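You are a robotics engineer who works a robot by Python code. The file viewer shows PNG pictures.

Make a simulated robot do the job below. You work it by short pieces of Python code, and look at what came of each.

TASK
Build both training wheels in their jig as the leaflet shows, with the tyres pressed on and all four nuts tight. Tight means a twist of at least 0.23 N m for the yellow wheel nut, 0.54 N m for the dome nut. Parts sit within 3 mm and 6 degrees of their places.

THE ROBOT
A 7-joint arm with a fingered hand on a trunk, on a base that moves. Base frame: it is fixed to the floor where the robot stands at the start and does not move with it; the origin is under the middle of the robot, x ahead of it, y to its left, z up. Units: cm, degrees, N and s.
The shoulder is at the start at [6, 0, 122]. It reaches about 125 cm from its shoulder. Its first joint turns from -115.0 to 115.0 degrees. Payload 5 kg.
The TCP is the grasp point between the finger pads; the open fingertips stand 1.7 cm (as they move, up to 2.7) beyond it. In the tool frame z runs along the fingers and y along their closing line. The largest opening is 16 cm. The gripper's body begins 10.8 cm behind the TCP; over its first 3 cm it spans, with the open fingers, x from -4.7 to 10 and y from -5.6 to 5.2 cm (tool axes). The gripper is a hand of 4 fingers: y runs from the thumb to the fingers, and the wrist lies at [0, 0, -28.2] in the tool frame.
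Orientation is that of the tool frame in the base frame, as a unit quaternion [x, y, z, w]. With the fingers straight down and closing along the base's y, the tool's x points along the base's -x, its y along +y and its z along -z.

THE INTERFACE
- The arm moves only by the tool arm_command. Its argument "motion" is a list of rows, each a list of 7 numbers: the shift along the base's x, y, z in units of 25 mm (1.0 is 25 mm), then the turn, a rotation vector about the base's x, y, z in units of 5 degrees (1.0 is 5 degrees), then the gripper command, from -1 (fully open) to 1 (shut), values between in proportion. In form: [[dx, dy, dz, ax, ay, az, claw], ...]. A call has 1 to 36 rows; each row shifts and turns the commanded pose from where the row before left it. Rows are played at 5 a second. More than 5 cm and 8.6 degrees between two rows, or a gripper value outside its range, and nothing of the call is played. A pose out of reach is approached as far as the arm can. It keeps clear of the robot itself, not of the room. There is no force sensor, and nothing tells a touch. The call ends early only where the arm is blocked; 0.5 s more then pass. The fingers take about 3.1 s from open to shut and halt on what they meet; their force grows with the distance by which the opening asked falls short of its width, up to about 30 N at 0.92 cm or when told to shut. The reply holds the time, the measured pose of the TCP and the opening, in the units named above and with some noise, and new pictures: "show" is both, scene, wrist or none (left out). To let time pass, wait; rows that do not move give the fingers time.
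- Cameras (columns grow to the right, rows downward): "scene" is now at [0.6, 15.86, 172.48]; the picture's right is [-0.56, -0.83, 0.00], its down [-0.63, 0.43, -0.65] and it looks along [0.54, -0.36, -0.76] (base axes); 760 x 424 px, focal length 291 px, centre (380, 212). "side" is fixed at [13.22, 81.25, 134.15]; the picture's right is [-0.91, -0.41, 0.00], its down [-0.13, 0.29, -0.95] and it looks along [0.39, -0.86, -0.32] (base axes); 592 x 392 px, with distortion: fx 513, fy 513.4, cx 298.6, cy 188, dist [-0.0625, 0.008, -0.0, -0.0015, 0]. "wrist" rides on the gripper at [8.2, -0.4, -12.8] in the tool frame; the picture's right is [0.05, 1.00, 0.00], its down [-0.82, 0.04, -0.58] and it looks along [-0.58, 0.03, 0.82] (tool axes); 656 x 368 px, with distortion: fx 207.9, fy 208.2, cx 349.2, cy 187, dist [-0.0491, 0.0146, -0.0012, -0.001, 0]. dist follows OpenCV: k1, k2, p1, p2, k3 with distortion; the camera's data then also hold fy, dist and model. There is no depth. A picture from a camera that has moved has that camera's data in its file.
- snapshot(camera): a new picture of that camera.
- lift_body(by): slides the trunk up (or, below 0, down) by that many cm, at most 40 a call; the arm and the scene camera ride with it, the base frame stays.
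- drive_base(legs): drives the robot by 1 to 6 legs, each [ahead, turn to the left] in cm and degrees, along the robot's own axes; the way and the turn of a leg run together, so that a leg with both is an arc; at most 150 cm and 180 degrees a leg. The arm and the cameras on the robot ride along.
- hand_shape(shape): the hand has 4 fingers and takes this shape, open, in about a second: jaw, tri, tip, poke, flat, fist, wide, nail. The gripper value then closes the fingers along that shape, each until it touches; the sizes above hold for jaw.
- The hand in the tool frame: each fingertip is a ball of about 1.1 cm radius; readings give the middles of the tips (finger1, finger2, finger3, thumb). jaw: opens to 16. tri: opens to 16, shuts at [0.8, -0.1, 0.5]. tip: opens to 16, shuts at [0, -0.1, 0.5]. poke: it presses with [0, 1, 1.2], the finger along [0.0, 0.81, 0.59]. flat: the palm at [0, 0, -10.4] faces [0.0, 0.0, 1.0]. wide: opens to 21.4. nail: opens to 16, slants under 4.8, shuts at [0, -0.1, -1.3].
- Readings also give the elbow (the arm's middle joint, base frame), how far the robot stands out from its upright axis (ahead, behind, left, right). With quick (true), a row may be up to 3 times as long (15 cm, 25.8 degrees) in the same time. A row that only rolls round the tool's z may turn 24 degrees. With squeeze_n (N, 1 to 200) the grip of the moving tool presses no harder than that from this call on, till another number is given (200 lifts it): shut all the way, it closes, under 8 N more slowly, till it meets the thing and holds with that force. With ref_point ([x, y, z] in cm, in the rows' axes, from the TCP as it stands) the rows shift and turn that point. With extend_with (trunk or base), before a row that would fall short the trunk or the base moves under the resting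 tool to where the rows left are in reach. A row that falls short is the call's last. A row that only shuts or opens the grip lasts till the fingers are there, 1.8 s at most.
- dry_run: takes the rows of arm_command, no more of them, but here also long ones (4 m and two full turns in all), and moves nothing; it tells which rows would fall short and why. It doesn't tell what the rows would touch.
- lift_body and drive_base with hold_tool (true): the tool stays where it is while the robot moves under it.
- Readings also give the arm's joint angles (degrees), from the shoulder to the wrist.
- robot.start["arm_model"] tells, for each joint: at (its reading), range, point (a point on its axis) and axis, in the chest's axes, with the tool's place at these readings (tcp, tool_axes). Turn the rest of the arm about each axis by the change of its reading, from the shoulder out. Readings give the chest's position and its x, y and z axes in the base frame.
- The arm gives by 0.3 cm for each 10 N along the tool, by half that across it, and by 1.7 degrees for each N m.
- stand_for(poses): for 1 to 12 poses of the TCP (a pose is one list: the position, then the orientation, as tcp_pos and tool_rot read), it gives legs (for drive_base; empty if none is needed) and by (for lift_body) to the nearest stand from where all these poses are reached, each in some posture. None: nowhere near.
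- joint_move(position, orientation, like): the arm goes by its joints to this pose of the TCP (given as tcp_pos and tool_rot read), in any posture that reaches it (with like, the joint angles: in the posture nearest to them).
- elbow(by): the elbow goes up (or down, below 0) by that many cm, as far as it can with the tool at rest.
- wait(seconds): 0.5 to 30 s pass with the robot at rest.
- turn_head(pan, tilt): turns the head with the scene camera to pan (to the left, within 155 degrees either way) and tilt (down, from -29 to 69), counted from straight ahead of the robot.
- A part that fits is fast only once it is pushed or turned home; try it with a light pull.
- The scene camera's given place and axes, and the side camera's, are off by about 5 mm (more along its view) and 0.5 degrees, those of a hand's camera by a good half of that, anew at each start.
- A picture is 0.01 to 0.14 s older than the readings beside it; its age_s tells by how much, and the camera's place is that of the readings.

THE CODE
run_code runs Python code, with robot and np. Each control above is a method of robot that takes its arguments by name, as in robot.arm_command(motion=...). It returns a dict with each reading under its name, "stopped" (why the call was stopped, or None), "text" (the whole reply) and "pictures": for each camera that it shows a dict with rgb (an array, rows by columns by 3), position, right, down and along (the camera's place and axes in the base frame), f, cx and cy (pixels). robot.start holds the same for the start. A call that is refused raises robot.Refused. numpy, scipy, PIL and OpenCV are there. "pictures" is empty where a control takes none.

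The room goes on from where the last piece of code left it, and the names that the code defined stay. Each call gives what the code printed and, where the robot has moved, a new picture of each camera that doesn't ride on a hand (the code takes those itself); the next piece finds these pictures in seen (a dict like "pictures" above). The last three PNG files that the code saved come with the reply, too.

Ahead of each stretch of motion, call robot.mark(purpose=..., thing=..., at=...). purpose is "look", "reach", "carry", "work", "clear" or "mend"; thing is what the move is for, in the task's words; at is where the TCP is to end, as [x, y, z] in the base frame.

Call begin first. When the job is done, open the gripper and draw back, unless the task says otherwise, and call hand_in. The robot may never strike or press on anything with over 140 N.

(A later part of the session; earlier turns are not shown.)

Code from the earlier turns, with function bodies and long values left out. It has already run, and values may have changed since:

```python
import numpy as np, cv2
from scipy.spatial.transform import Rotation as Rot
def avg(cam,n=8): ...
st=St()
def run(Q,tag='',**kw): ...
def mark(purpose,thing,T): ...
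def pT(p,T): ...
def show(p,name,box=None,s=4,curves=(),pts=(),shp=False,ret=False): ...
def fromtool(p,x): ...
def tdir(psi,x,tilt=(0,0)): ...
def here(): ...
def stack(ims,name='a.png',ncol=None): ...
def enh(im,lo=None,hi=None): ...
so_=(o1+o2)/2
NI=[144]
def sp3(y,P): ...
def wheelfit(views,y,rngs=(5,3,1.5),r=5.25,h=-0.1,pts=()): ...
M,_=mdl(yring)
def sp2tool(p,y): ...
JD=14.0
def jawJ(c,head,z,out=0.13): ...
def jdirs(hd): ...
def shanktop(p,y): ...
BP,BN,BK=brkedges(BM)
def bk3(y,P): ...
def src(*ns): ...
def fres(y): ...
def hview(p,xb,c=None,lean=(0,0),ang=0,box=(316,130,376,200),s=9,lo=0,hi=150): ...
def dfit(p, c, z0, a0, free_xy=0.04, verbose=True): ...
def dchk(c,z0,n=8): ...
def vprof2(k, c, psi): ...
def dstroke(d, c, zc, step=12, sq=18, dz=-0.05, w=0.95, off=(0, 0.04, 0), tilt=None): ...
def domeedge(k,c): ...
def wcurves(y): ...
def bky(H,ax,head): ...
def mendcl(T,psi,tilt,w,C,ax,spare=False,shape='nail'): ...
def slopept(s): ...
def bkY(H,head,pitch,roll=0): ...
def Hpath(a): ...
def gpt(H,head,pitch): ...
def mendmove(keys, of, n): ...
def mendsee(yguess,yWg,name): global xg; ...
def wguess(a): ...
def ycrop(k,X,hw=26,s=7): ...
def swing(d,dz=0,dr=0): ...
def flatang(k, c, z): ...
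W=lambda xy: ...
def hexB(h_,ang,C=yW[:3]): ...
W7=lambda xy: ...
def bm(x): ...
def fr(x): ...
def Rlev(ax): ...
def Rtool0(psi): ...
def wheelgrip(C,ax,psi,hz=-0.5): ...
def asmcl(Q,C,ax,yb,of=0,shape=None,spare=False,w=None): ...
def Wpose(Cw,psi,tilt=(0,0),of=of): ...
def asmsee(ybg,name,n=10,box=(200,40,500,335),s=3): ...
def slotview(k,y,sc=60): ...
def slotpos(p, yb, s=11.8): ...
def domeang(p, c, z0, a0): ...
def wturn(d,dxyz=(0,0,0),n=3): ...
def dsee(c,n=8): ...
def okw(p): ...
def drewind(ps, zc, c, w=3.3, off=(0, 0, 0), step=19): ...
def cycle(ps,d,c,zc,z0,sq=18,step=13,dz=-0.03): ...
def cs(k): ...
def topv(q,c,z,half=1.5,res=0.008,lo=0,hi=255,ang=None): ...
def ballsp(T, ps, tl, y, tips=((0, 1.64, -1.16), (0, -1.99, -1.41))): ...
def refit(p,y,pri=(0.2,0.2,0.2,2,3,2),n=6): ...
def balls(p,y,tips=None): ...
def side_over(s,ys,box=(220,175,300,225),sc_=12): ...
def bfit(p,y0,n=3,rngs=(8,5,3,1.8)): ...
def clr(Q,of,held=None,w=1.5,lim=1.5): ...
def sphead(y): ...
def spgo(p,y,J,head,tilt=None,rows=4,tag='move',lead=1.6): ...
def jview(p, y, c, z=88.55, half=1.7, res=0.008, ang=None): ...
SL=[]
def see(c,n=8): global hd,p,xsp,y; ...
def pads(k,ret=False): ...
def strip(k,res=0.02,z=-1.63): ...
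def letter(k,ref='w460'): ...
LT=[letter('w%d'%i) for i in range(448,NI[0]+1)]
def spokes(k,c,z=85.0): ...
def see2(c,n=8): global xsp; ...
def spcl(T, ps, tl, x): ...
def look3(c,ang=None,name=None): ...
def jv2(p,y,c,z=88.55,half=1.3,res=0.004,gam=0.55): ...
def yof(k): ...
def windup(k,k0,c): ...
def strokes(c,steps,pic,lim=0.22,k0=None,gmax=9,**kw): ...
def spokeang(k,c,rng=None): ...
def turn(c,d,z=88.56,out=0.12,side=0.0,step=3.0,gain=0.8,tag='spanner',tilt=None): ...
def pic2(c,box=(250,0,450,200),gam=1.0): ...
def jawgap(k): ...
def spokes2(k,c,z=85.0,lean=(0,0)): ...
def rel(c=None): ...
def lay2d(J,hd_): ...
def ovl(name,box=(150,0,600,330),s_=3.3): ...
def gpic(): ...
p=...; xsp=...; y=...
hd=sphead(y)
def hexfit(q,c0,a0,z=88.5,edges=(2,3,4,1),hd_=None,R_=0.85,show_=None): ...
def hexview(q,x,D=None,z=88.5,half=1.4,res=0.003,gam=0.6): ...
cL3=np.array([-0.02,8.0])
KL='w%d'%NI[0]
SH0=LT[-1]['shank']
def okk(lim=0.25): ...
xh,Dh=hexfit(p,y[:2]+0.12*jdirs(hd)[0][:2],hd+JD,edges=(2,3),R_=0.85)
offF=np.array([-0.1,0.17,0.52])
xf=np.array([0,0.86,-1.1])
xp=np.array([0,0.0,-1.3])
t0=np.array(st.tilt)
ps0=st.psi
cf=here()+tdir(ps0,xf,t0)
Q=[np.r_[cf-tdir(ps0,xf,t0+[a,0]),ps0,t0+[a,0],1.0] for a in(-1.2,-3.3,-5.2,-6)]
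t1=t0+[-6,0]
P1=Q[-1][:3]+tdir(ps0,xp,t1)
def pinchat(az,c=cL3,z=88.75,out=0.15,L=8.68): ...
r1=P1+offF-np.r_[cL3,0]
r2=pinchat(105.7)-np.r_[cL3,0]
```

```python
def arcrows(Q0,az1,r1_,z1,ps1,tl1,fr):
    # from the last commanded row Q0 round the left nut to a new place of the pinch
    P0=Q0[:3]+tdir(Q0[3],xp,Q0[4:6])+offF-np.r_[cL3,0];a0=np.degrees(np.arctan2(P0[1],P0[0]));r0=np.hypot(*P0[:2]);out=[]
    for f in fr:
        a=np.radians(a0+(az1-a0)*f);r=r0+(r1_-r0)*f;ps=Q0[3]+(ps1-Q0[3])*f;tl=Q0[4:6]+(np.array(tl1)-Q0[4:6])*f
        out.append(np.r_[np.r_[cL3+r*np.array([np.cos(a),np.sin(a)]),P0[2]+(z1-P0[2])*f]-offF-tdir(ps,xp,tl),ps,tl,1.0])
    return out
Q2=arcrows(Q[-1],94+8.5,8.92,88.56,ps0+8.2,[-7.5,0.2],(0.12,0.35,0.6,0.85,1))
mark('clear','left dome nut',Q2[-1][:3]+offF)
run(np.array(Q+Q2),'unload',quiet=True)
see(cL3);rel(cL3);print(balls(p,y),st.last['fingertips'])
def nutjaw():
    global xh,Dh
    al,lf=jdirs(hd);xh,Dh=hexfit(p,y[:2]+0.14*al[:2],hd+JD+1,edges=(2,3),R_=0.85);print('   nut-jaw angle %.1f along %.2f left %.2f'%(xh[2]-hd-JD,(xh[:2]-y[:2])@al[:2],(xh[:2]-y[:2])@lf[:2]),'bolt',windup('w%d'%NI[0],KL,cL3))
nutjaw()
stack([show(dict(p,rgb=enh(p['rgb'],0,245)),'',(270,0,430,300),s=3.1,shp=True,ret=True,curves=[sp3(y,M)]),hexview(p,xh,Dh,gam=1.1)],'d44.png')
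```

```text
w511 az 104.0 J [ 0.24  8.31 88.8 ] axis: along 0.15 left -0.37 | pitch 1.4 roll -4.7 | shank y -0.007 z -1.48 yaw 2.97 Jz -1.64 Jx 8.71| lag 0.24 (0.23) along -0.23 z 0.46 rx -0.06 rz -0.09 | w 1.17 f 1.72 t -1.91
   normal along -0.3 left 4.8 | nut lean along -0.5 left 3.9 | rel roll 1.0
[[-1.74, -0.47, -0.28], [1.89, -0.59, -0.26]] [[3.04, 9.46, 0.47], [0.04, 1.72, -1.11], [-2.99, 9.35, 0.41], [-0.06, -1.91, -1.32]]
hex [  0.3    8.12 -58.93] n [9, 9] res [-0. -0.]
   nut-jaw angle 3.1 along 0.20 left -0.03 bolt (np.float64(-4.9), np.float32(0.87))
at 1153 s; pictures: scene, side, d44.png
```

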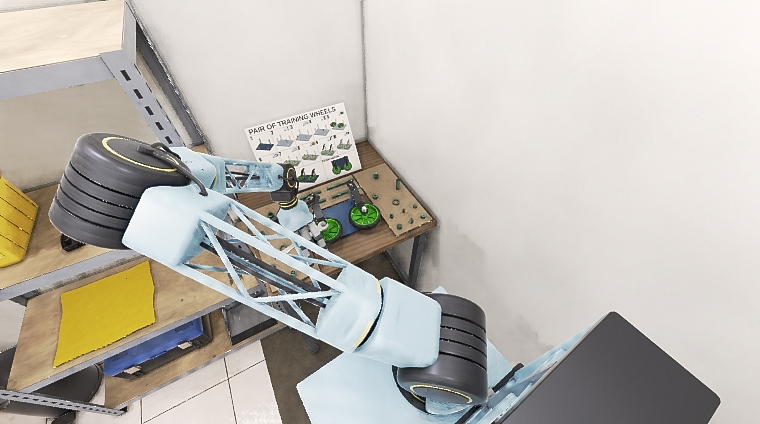

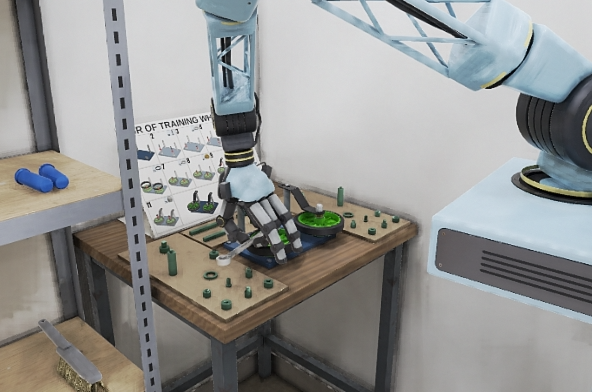

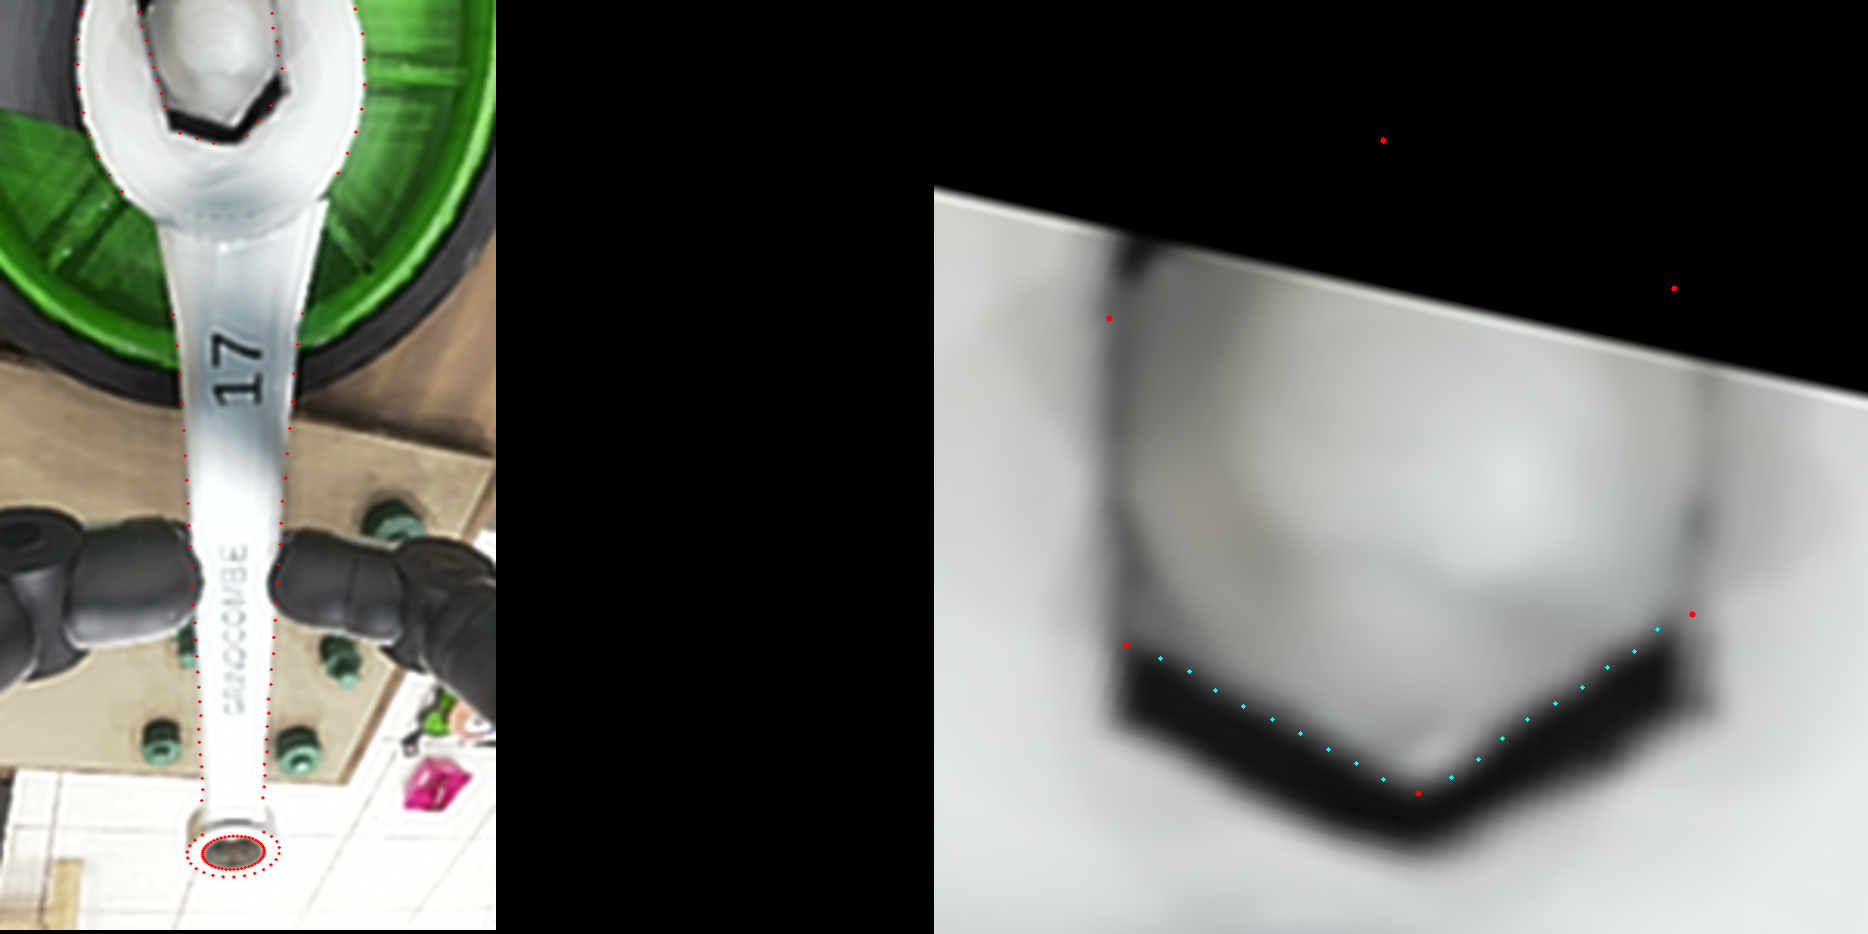

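```python
Qc=np.r_[here(),st.psi,st.tilt,1.0]
fr=(0.12,0.33,0.55,0.75,0.9,1)
Q3=arcrows(Qc,108.6,8.88,88.68,-253.9,[-2.0,0.2],fr)
for q,dty in zip(Q3,(0,0,0,0.4,1.1,1.8)):
    c_=q[:3]+tdir(q[3],xp,q[4:6]);q[5]+=dty;q[:3]=c_-tdir(q[3],xp,q[4:6])
run(np.array(Q3),'unload',quiet=True)
see(cL3);rel(cL3);print(balls(p,y),st.last['fingertips']);nutjaw()
stack([show(dict(p,rgb=enh(p['rgb'],0,245)),'',(270,0,430,300),s=3.1,shp=True,ret=True,curves=[sp3(y,M)]),hexview(p,xh,Dh,gam=1.1)],'d44.png')
```

```text
w512 az 108.8 J [ 0.16  8.26 88.71] axis: along 0.12 left -0.29 | pitch 1.1 roll -2.4 | shank y -0.134 z -1.40 yaw 2.66 Jz -1.24 Jx 8.72| lag 0.20 (0.06) along -0.25 z 0.37 rx 0.11 rz -0.35 | w 1.15 f 1.57 t -1.98
   normal along -0.5 left 2.6 | nut lean along -0.3 left 3.0 | rel roll -0.4
[[-1.7, -0.48, -0.22], [1.84, -0.69, 0.01]] [[3.04, 9.46, 0.47], [0.05, 1.57, -1.19], [-2.99, 9.35, 0.41], [0.05, -1.98, -1.39]]
hex [  0.26   8.09 -56.3 ] n [9, 9] res [-0.  0.]
   nut-jaw angle 0.9 along 0.20 left -0.01 bolt (np.float64(-1.6), np.float32(0.76))
at 1155 s; pictures: scene, side, d44.png
```

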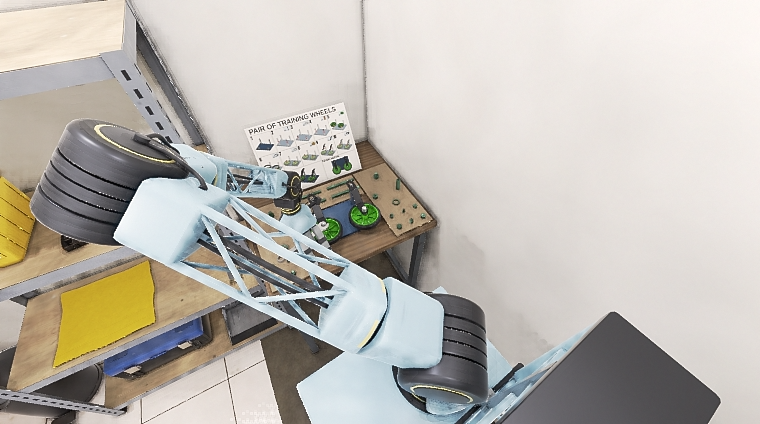

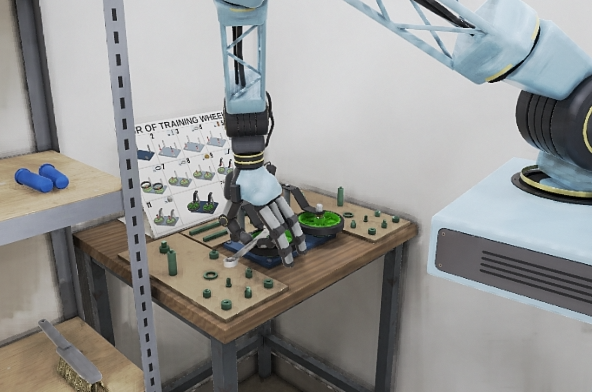

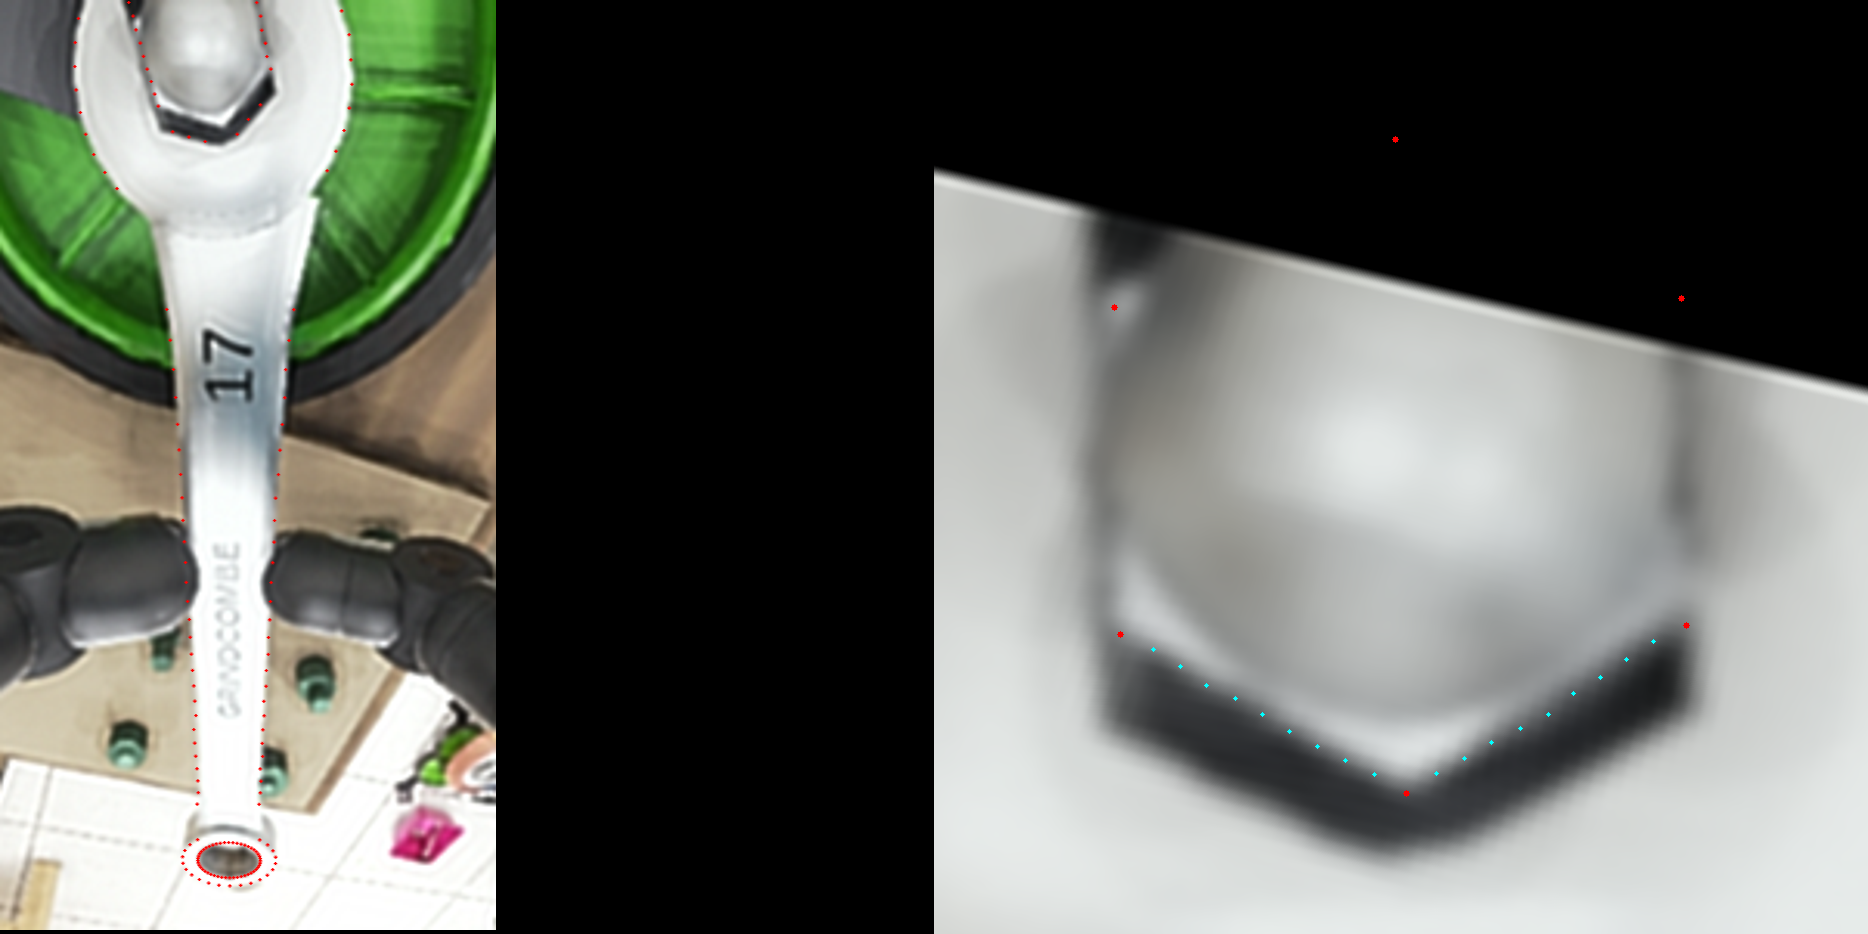

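```python
al,lf=jdirs(hd);c0=here()+tdir(st.psi,xp,st.tilt);t0=np.array(st.tilt);ps0=st.psi
run(np.array([np.r_[c0-0.28*a*lf+[0,0,dz]-tdir(ps0,xp,t0+[2.0*a,b]),ps0,t0+[2.0*a,b],1.0] for a,b,dz in((0.15,0.1,0),(0.45,0.4,0.02),(0.75,0.8,0.06),(0.95,1.3,0.13),(1,1.6,0.2))]),'right',quiet=True)
see(cL3);rel(cL3);print(balls(p,y),st.last['fingertips']);nutjaw()
stack([show(dict(p,rgb=enh(p['rgb'],0,245)),'',(270,0,430,300),s=3.1,shp=True,ret=True,curves=[sp3(y,M)]),hexview(p,xh,Dh,gam=1.1)],'d44.png')
```

```text
w513 az 109.3 J [ 0.19  8.05 88.7 ] axis: along -0.07 left -0.20 | pitch -0.5 roll -1.6 | shank y -0.147 z -1.40 yaw 3.21 Jz -0.73 Jx 8.69| lag 0.06 (-0.09) along -0.11 z 0.42 rx -0.13 rz -0.27 | w 1.15 f 1.57 t -2.00
   normal along 0.9 left 1.4 | nut lean along 1.8 left 2.1 | rel roll -0.7
[[-1.71, -0.48, -0.25], [1.86, -0.61, -0.06]] [[3.04, 9.46, 0.47], [0.05, 1.57, -1.19], [-2.99, 9.35, 0.41], [-0.06, -2.0, -1.3]]
hex [  0.32   7.89 -54.38] n [9, 9] res [0.01 0.  ]
   nut-jaw angle 2.3 along 0.21 left 0.03 bolt (np.float64(-1.6), np.float32(0.73))
at 1156 s; pictures: scene, side, d44.png
```

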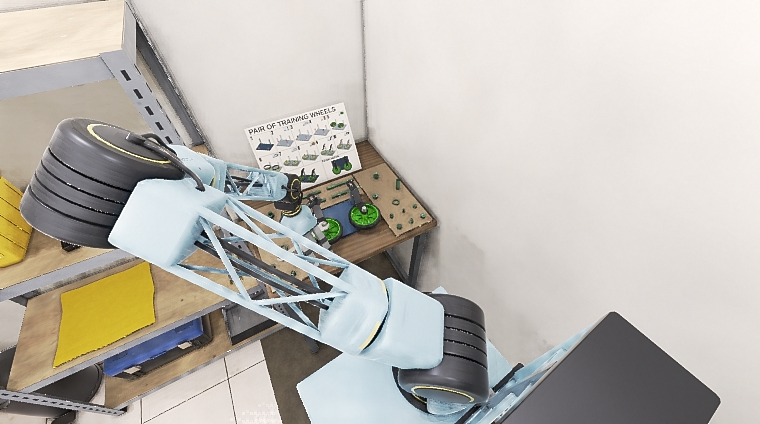

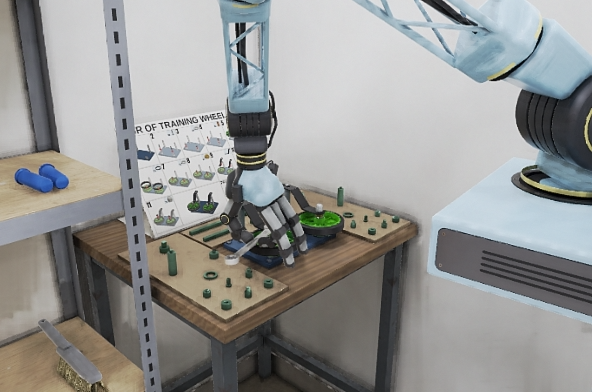

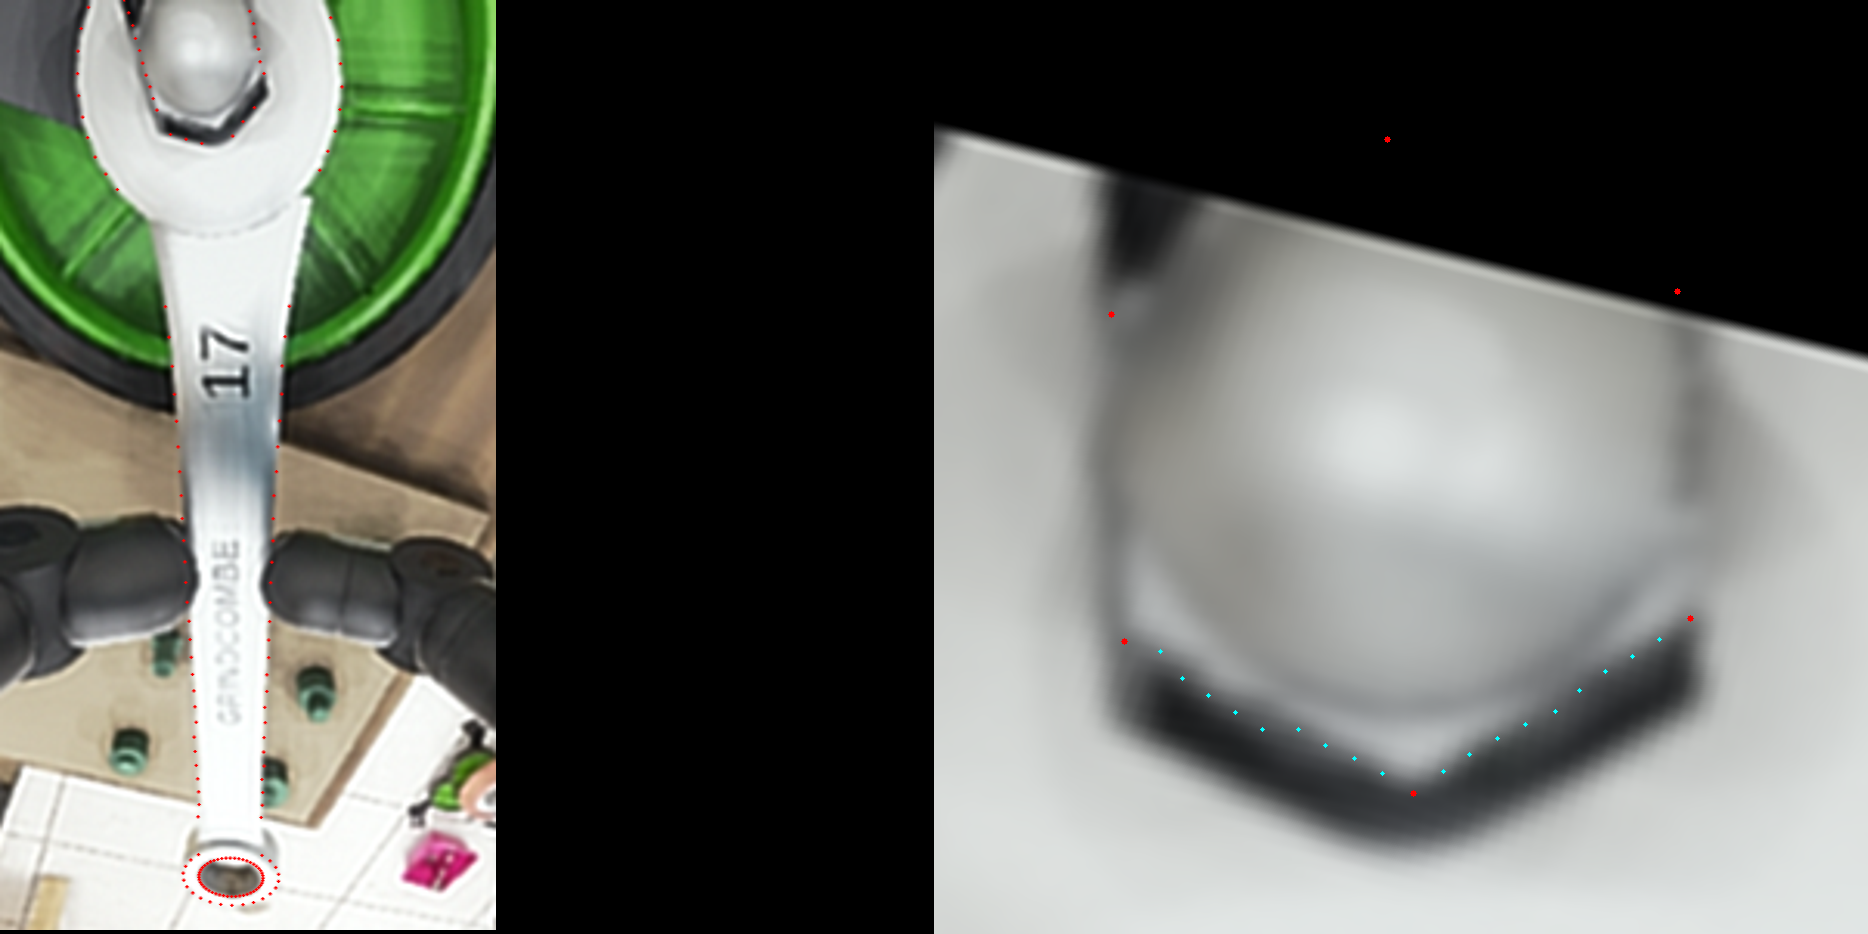

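```python
al,lf=jdirs(hd);c0=here()+tdir(st.psi,xp,st.tilt);t0=np.array(st.tilt);ps0=st.psi
run(np.array([np.r_[c0-0.22*a*al+[0,0,dz]-tdir(ps0-1.6*a,xp,t0+[2.0*a,0]),ps0-1.6*a,t0+[2.0*a,0],1.0] for a,dz in((0.15,0.03),(0.4,0.1),(0.65,0.2),(0.88,0.32),(1,0.45))]),'right',quiet=True)
see(cL3);rel(cL3);print(balls(p,y),st.last['fingertips']);nutjaw()
stack([show(dict(p,rgb=enh(p['rgb'],0,245)),'',(270,0,430,300),s=3.1,shp=True,ret=True,curves=[sp3(y,M)]),hexview(p,xh,Dh,gam=1.1)],'d44.png')
```

```text
w514 az 108.8 J [-0.1   8.43 88.75] axis: along 0.41 left -0.17 | pitch -1.6 roll -2.4 | shank y -0.183 z -1.10 yaw 4.31 Jz -0.16 Jx 8.63| lag 0.13 (0.05) along -0.34 z 0.47 rx -0.00 rz -0.15 | w 1.18 f 1.47 t -2.00
   normal along 2.2 left 2.0 | nut lean along -3.2 left 1.8 | rel roll 0.2
[[-1.65, -0.42, -0.02], [1.8, -0.63, 0.34]] [[3.04, 9.46, 0.47], [0.01, 1.47, -1.22], [-2.99, 9.35, 0.41], [-0.06, -2.0, -1.3]]
hex [  0.01   8.28 -55.17] n [9, 9] res [-0. -0.]
   nut-jaw angle 2.0 along 0.19 left 0.01 bolt (np.float64(-2.0), np.float32(0.78))
at 1157 s; pictures: scene, side, d44.png
```

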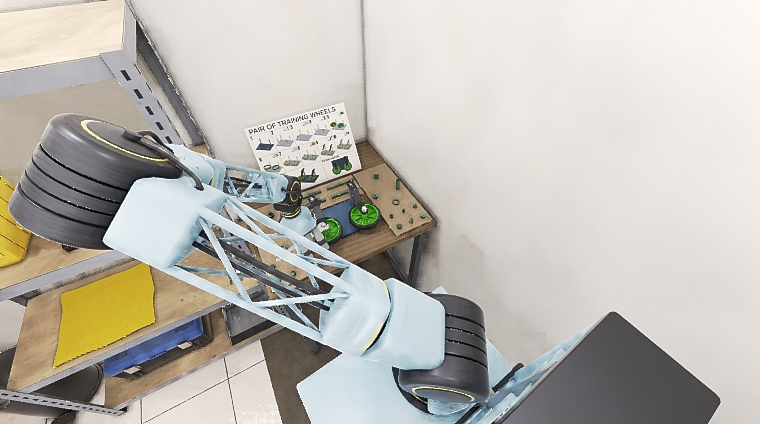

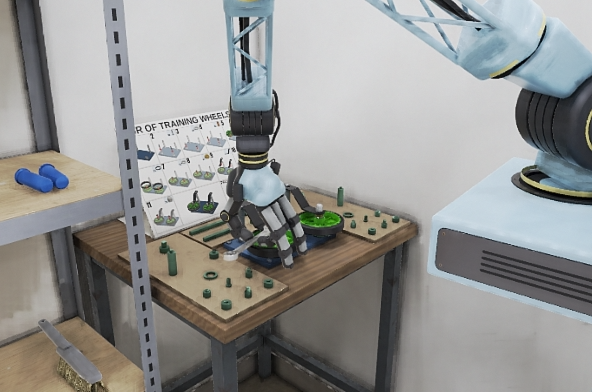

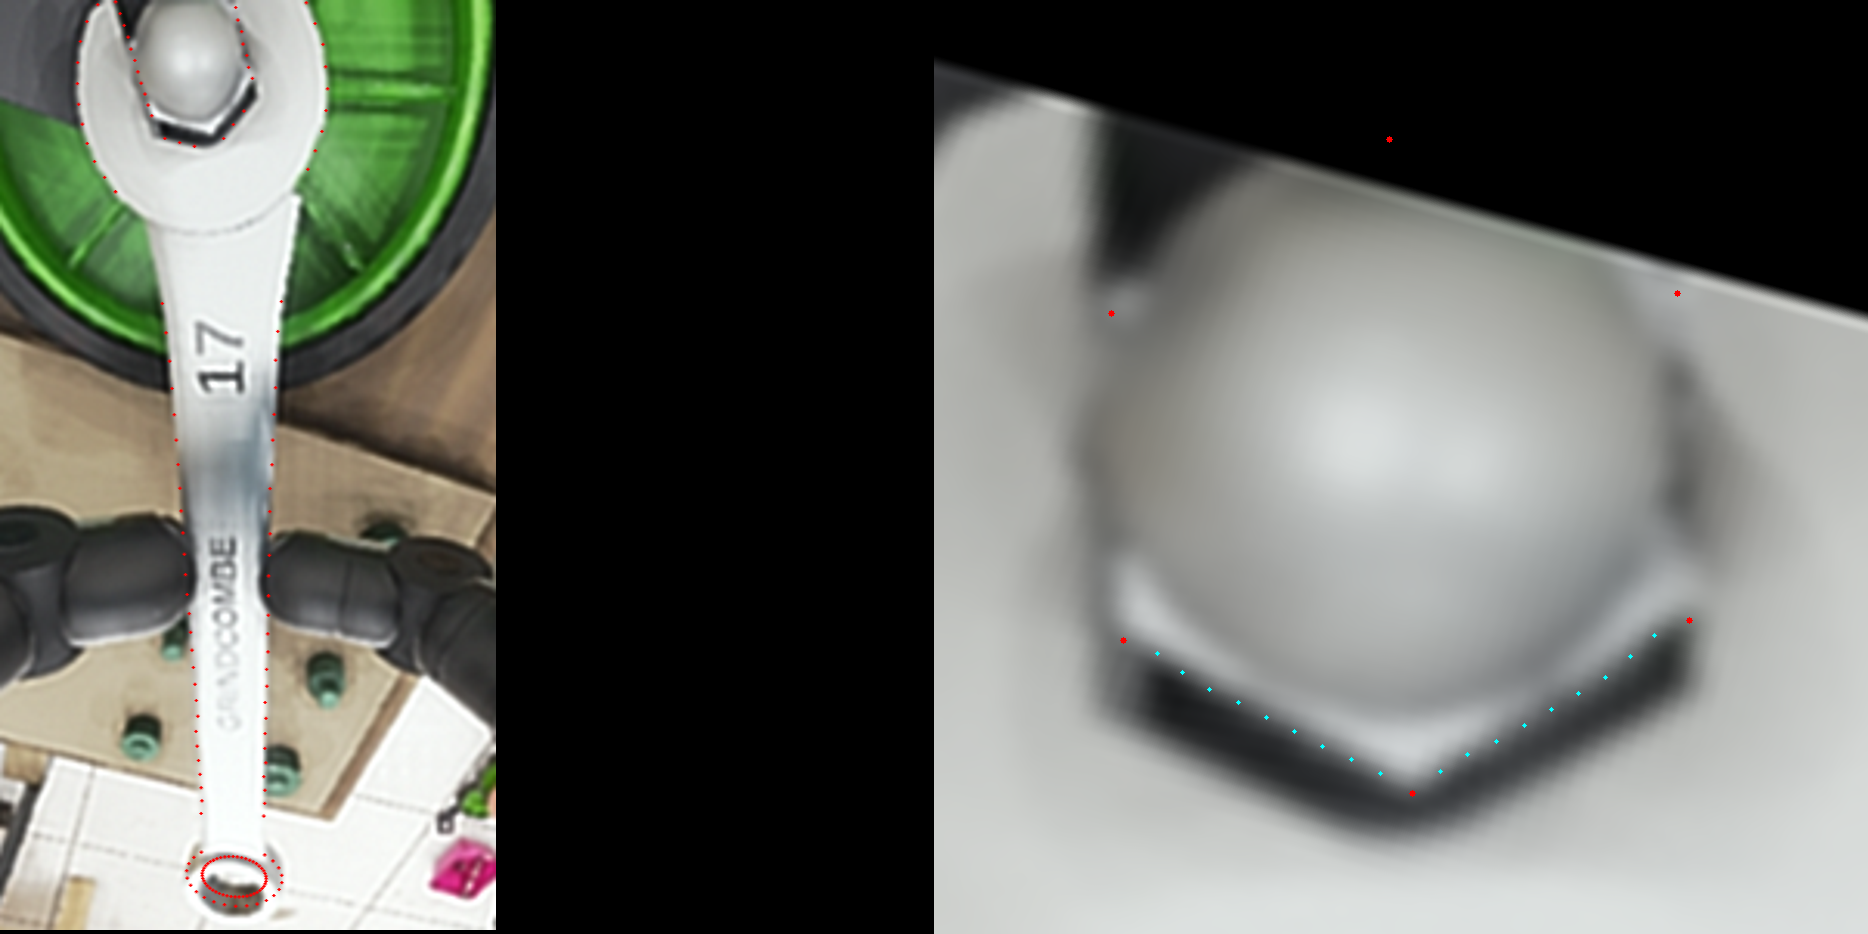

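```python
def multifit(q,y0,dps=(-4,-2,0,2),drs=(-5,0,5)):
    out=[]
    for dp_ in dps:
        for dr in drs:
            y1=y0.copy();y1[3:]=np.degrees((Rot.from_rotvec(y0[3:],degrees=True)*Rot.from_rotvec([-dp_,-dr,0],degrees=True)).as_rotvec())
            yy=refit(q,y1,pri=(0.3,0.3,0.3,3,3,3),n=8);R=Rot.from_rotvec(yy[3:],degrees=True)
            out.append(yy);print(dp_,dr,'J',yy[:3].round(2),'az %.1f pitch %.1f roll %.1f'%((sphead(yy)+180)%360,np.degrees(np.arcsin(R.apply([-0.007,-1,0])[2])),np.degrees(np.arcsin(R.apply([1,0,0])[2]))),shanktop(q,yy).round(2))
    return out
ys=multifit(p,y,dps=(-3,-1.5),drs=(-5,0,5));y=ys[1].copy();xsp=sp2tool(p,y);hd=sphead(y);rel(cL3);print(balls(p,y))
s=avg('side',10)
wheelfit([(p,np.zeros(2),0.7,3,1.5),(s,so_,1.5,10,0.6)],[0,8,85.95,0,0],rngs=(5,3,1.5))
stack([show(dict(p,rgb=enh(p['rgb'],60,255)),'',(310,150,390,310),s=7,shp=True,ret=True,curves=[sp3(y,M)]),show(s,'',(220,175,300,275),s=11,shp=True,ret=True,curves=[pT(s,sp3(y,M))+so_,pT(s,bk3(bkY([0.05,8.02,87.5],0,0),BP))+so_])],'d45.png')
```

```text
-3 -5 J [-0.1   8.43 88.75] az 108.8 pitch -3.4 roll -2.1 [-0.18 -1.38]
-3 0 J [-0.1   8.43 88.75] az 108.8 pitch -3.5 roll -2.1 [-0.18 -1.38]
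-3 5 J [-0.1   8.43 88.75] az 108.8 pitch -3.5 roll -2.1 [-0.18 -1.38]
-1.5 -5 J [-0.1   8.43 88.75] az 108.8 pitch -3.4 roll -2.2 [-0.18 -1.38]
-1.5 0 J [-0.1   8.43 88.75] az 108.8 pitch -3.5 roll -2.2 [-0.18 -1.38]
-1.5 5 J [-0.1   8.43 88.75] az 108.8 pitch -3.4 roll -2.1 [-0.18 -1.38]
   normal along 3.9 left 1.2 | nut lean along -3.2 left 1.7 | rel roll -0.5
[[-1.64, -0.42, -0.28], [1.82, -0.62, 0.05]]
  rim [-0.04  8.2  86.09 -4.39 -0.76] axis [-0.01  0.08  1.  ] lean 4.5 n [45, 14] 55 head bottom [ 0.01  7.94 82.75] nut mid [-0.05  8.27 87.06]
at 1157 s; pictures: d45.png
```

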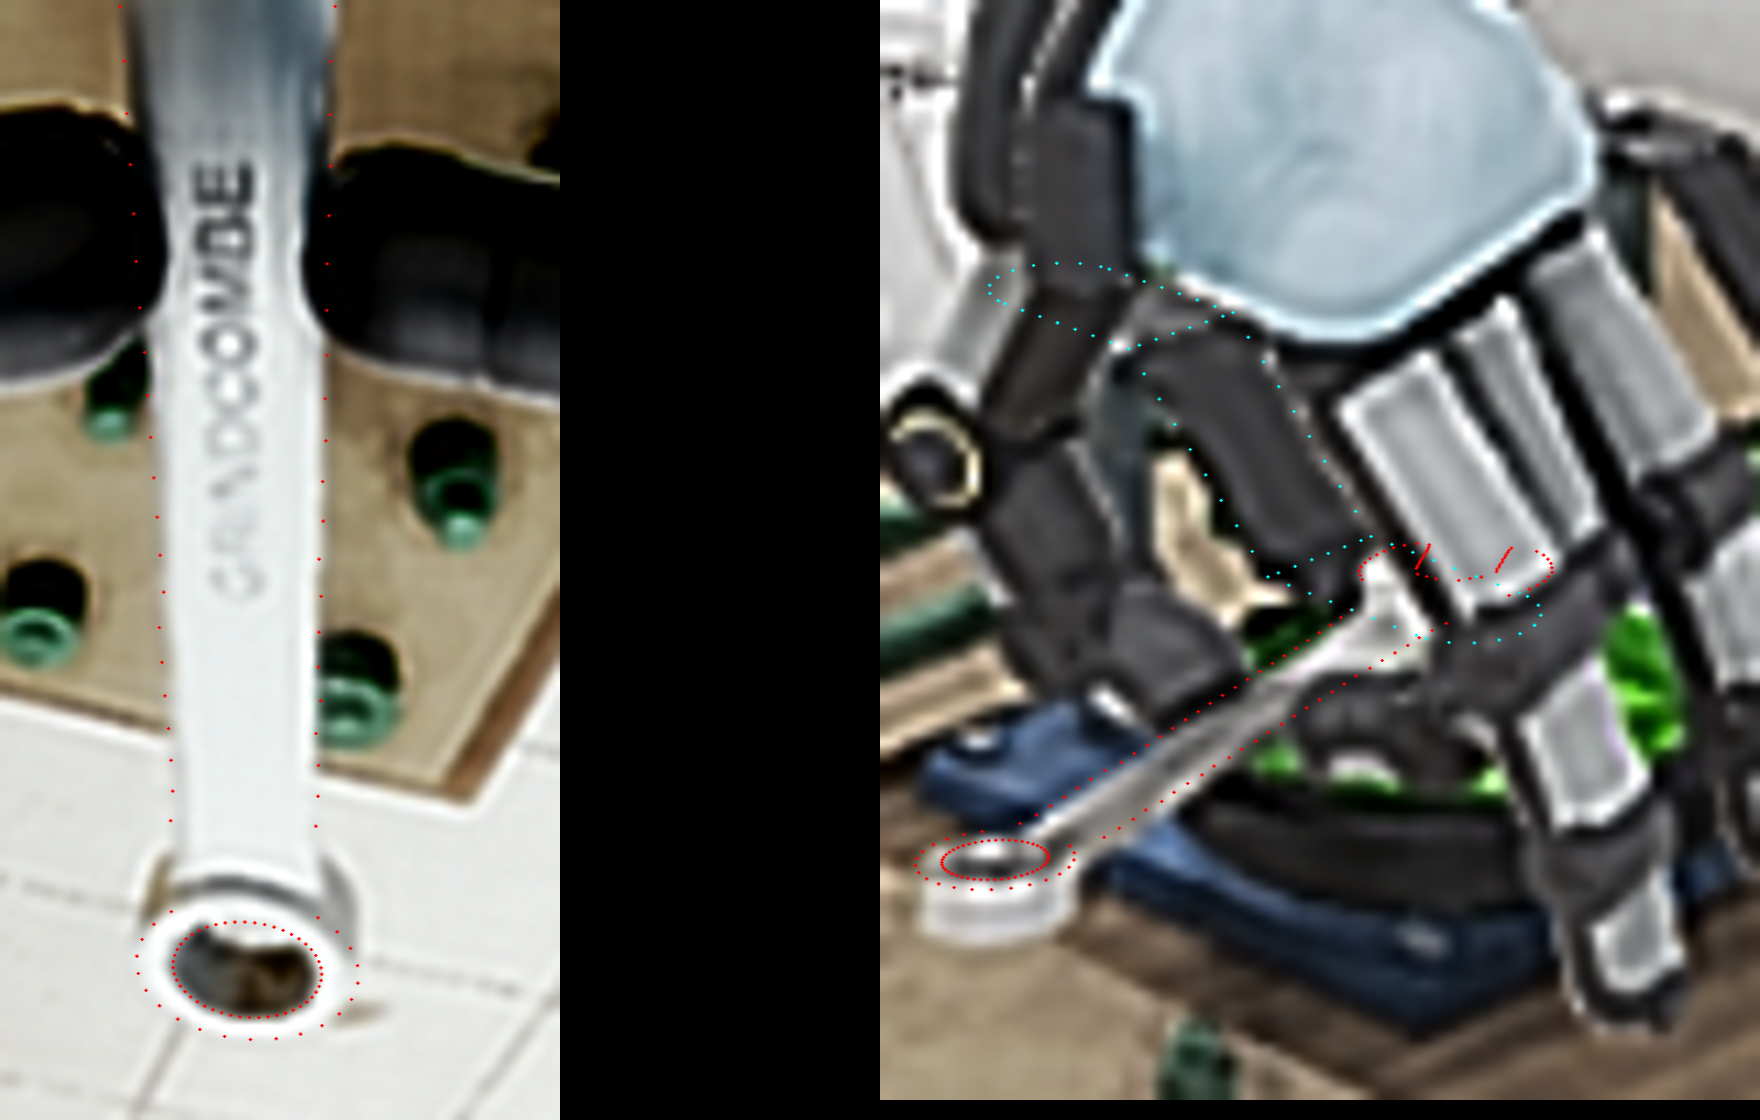

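```python
al,lf=jdirs(hd);c0=here()+tdir(st.psi,xp,st.tilt);t0=np.array(st.tilt);ps0=st.psi
run(np.array([np.r_[c0+0.17*a*al+[0,0,0.6*a]-tdir(ps0+1.5*a,xp,t0+[-1.0*a,0]),ps0+1.5*a,t0+[-1.0*a,0],1.0] for a in np.linspace(0.1,1,10)]),'lift',quiet=True)
R_=Rot.from_rotvec(xsp[3:],degrees=True)*Rot.from_rotvec([2,0,0],degrees=True);xsp[3:]=np.degrees(R_.as_rotvec());xsp[2]+=0.3
see(cL3);rel(cL3);print(balls(p,y),st.last['fingertips']);nutjaw()
stack([show(dict(p,rgb=enh(p['rgb'],0,245)),'',(270,0,430,320),s=2.9,shp=True,ret=True,curves=[sp3(y,M)]),hexview(p,xh,Dh,gam=1.1)],'d44.png')
```

```text
w515 az 108.2 J [-0.07  8.25 88.82] axis: along 0.24 left -0.09 | pitch -7.1 roll -2.0 | shank y -0.170 z -1.41 yaw 2.24 Jz 0.30 Jx 8.56| lag 0.08 (-0.01) along -0.25 z 0.47 rx 0.19 rz -0.13 | w 1.18 f 1.47 t -2.00
   normal along 7.4 left 0.3 | nut lean along -1.5 left 0.9 | rel roll -0.6
[[-1.63, -0.5, -0.28], [1.83, -0.58, -0.01]] [[3.04, 9.46, 0.47], [0.01, 1.47, -1.22], [-2.99, 9.35, 0.41], [-0.06, -2.0, -1.3]]
hex [  0.03   8.12 -56.69] n [9, 9] res [-0. -0.]
   nut-jaw angle 1.1 along 0.17 left 0.02 bolt (np.float64(-2.5), np.float32(0.8))
at 1160 s; pictures: scene, side, d44.png
```

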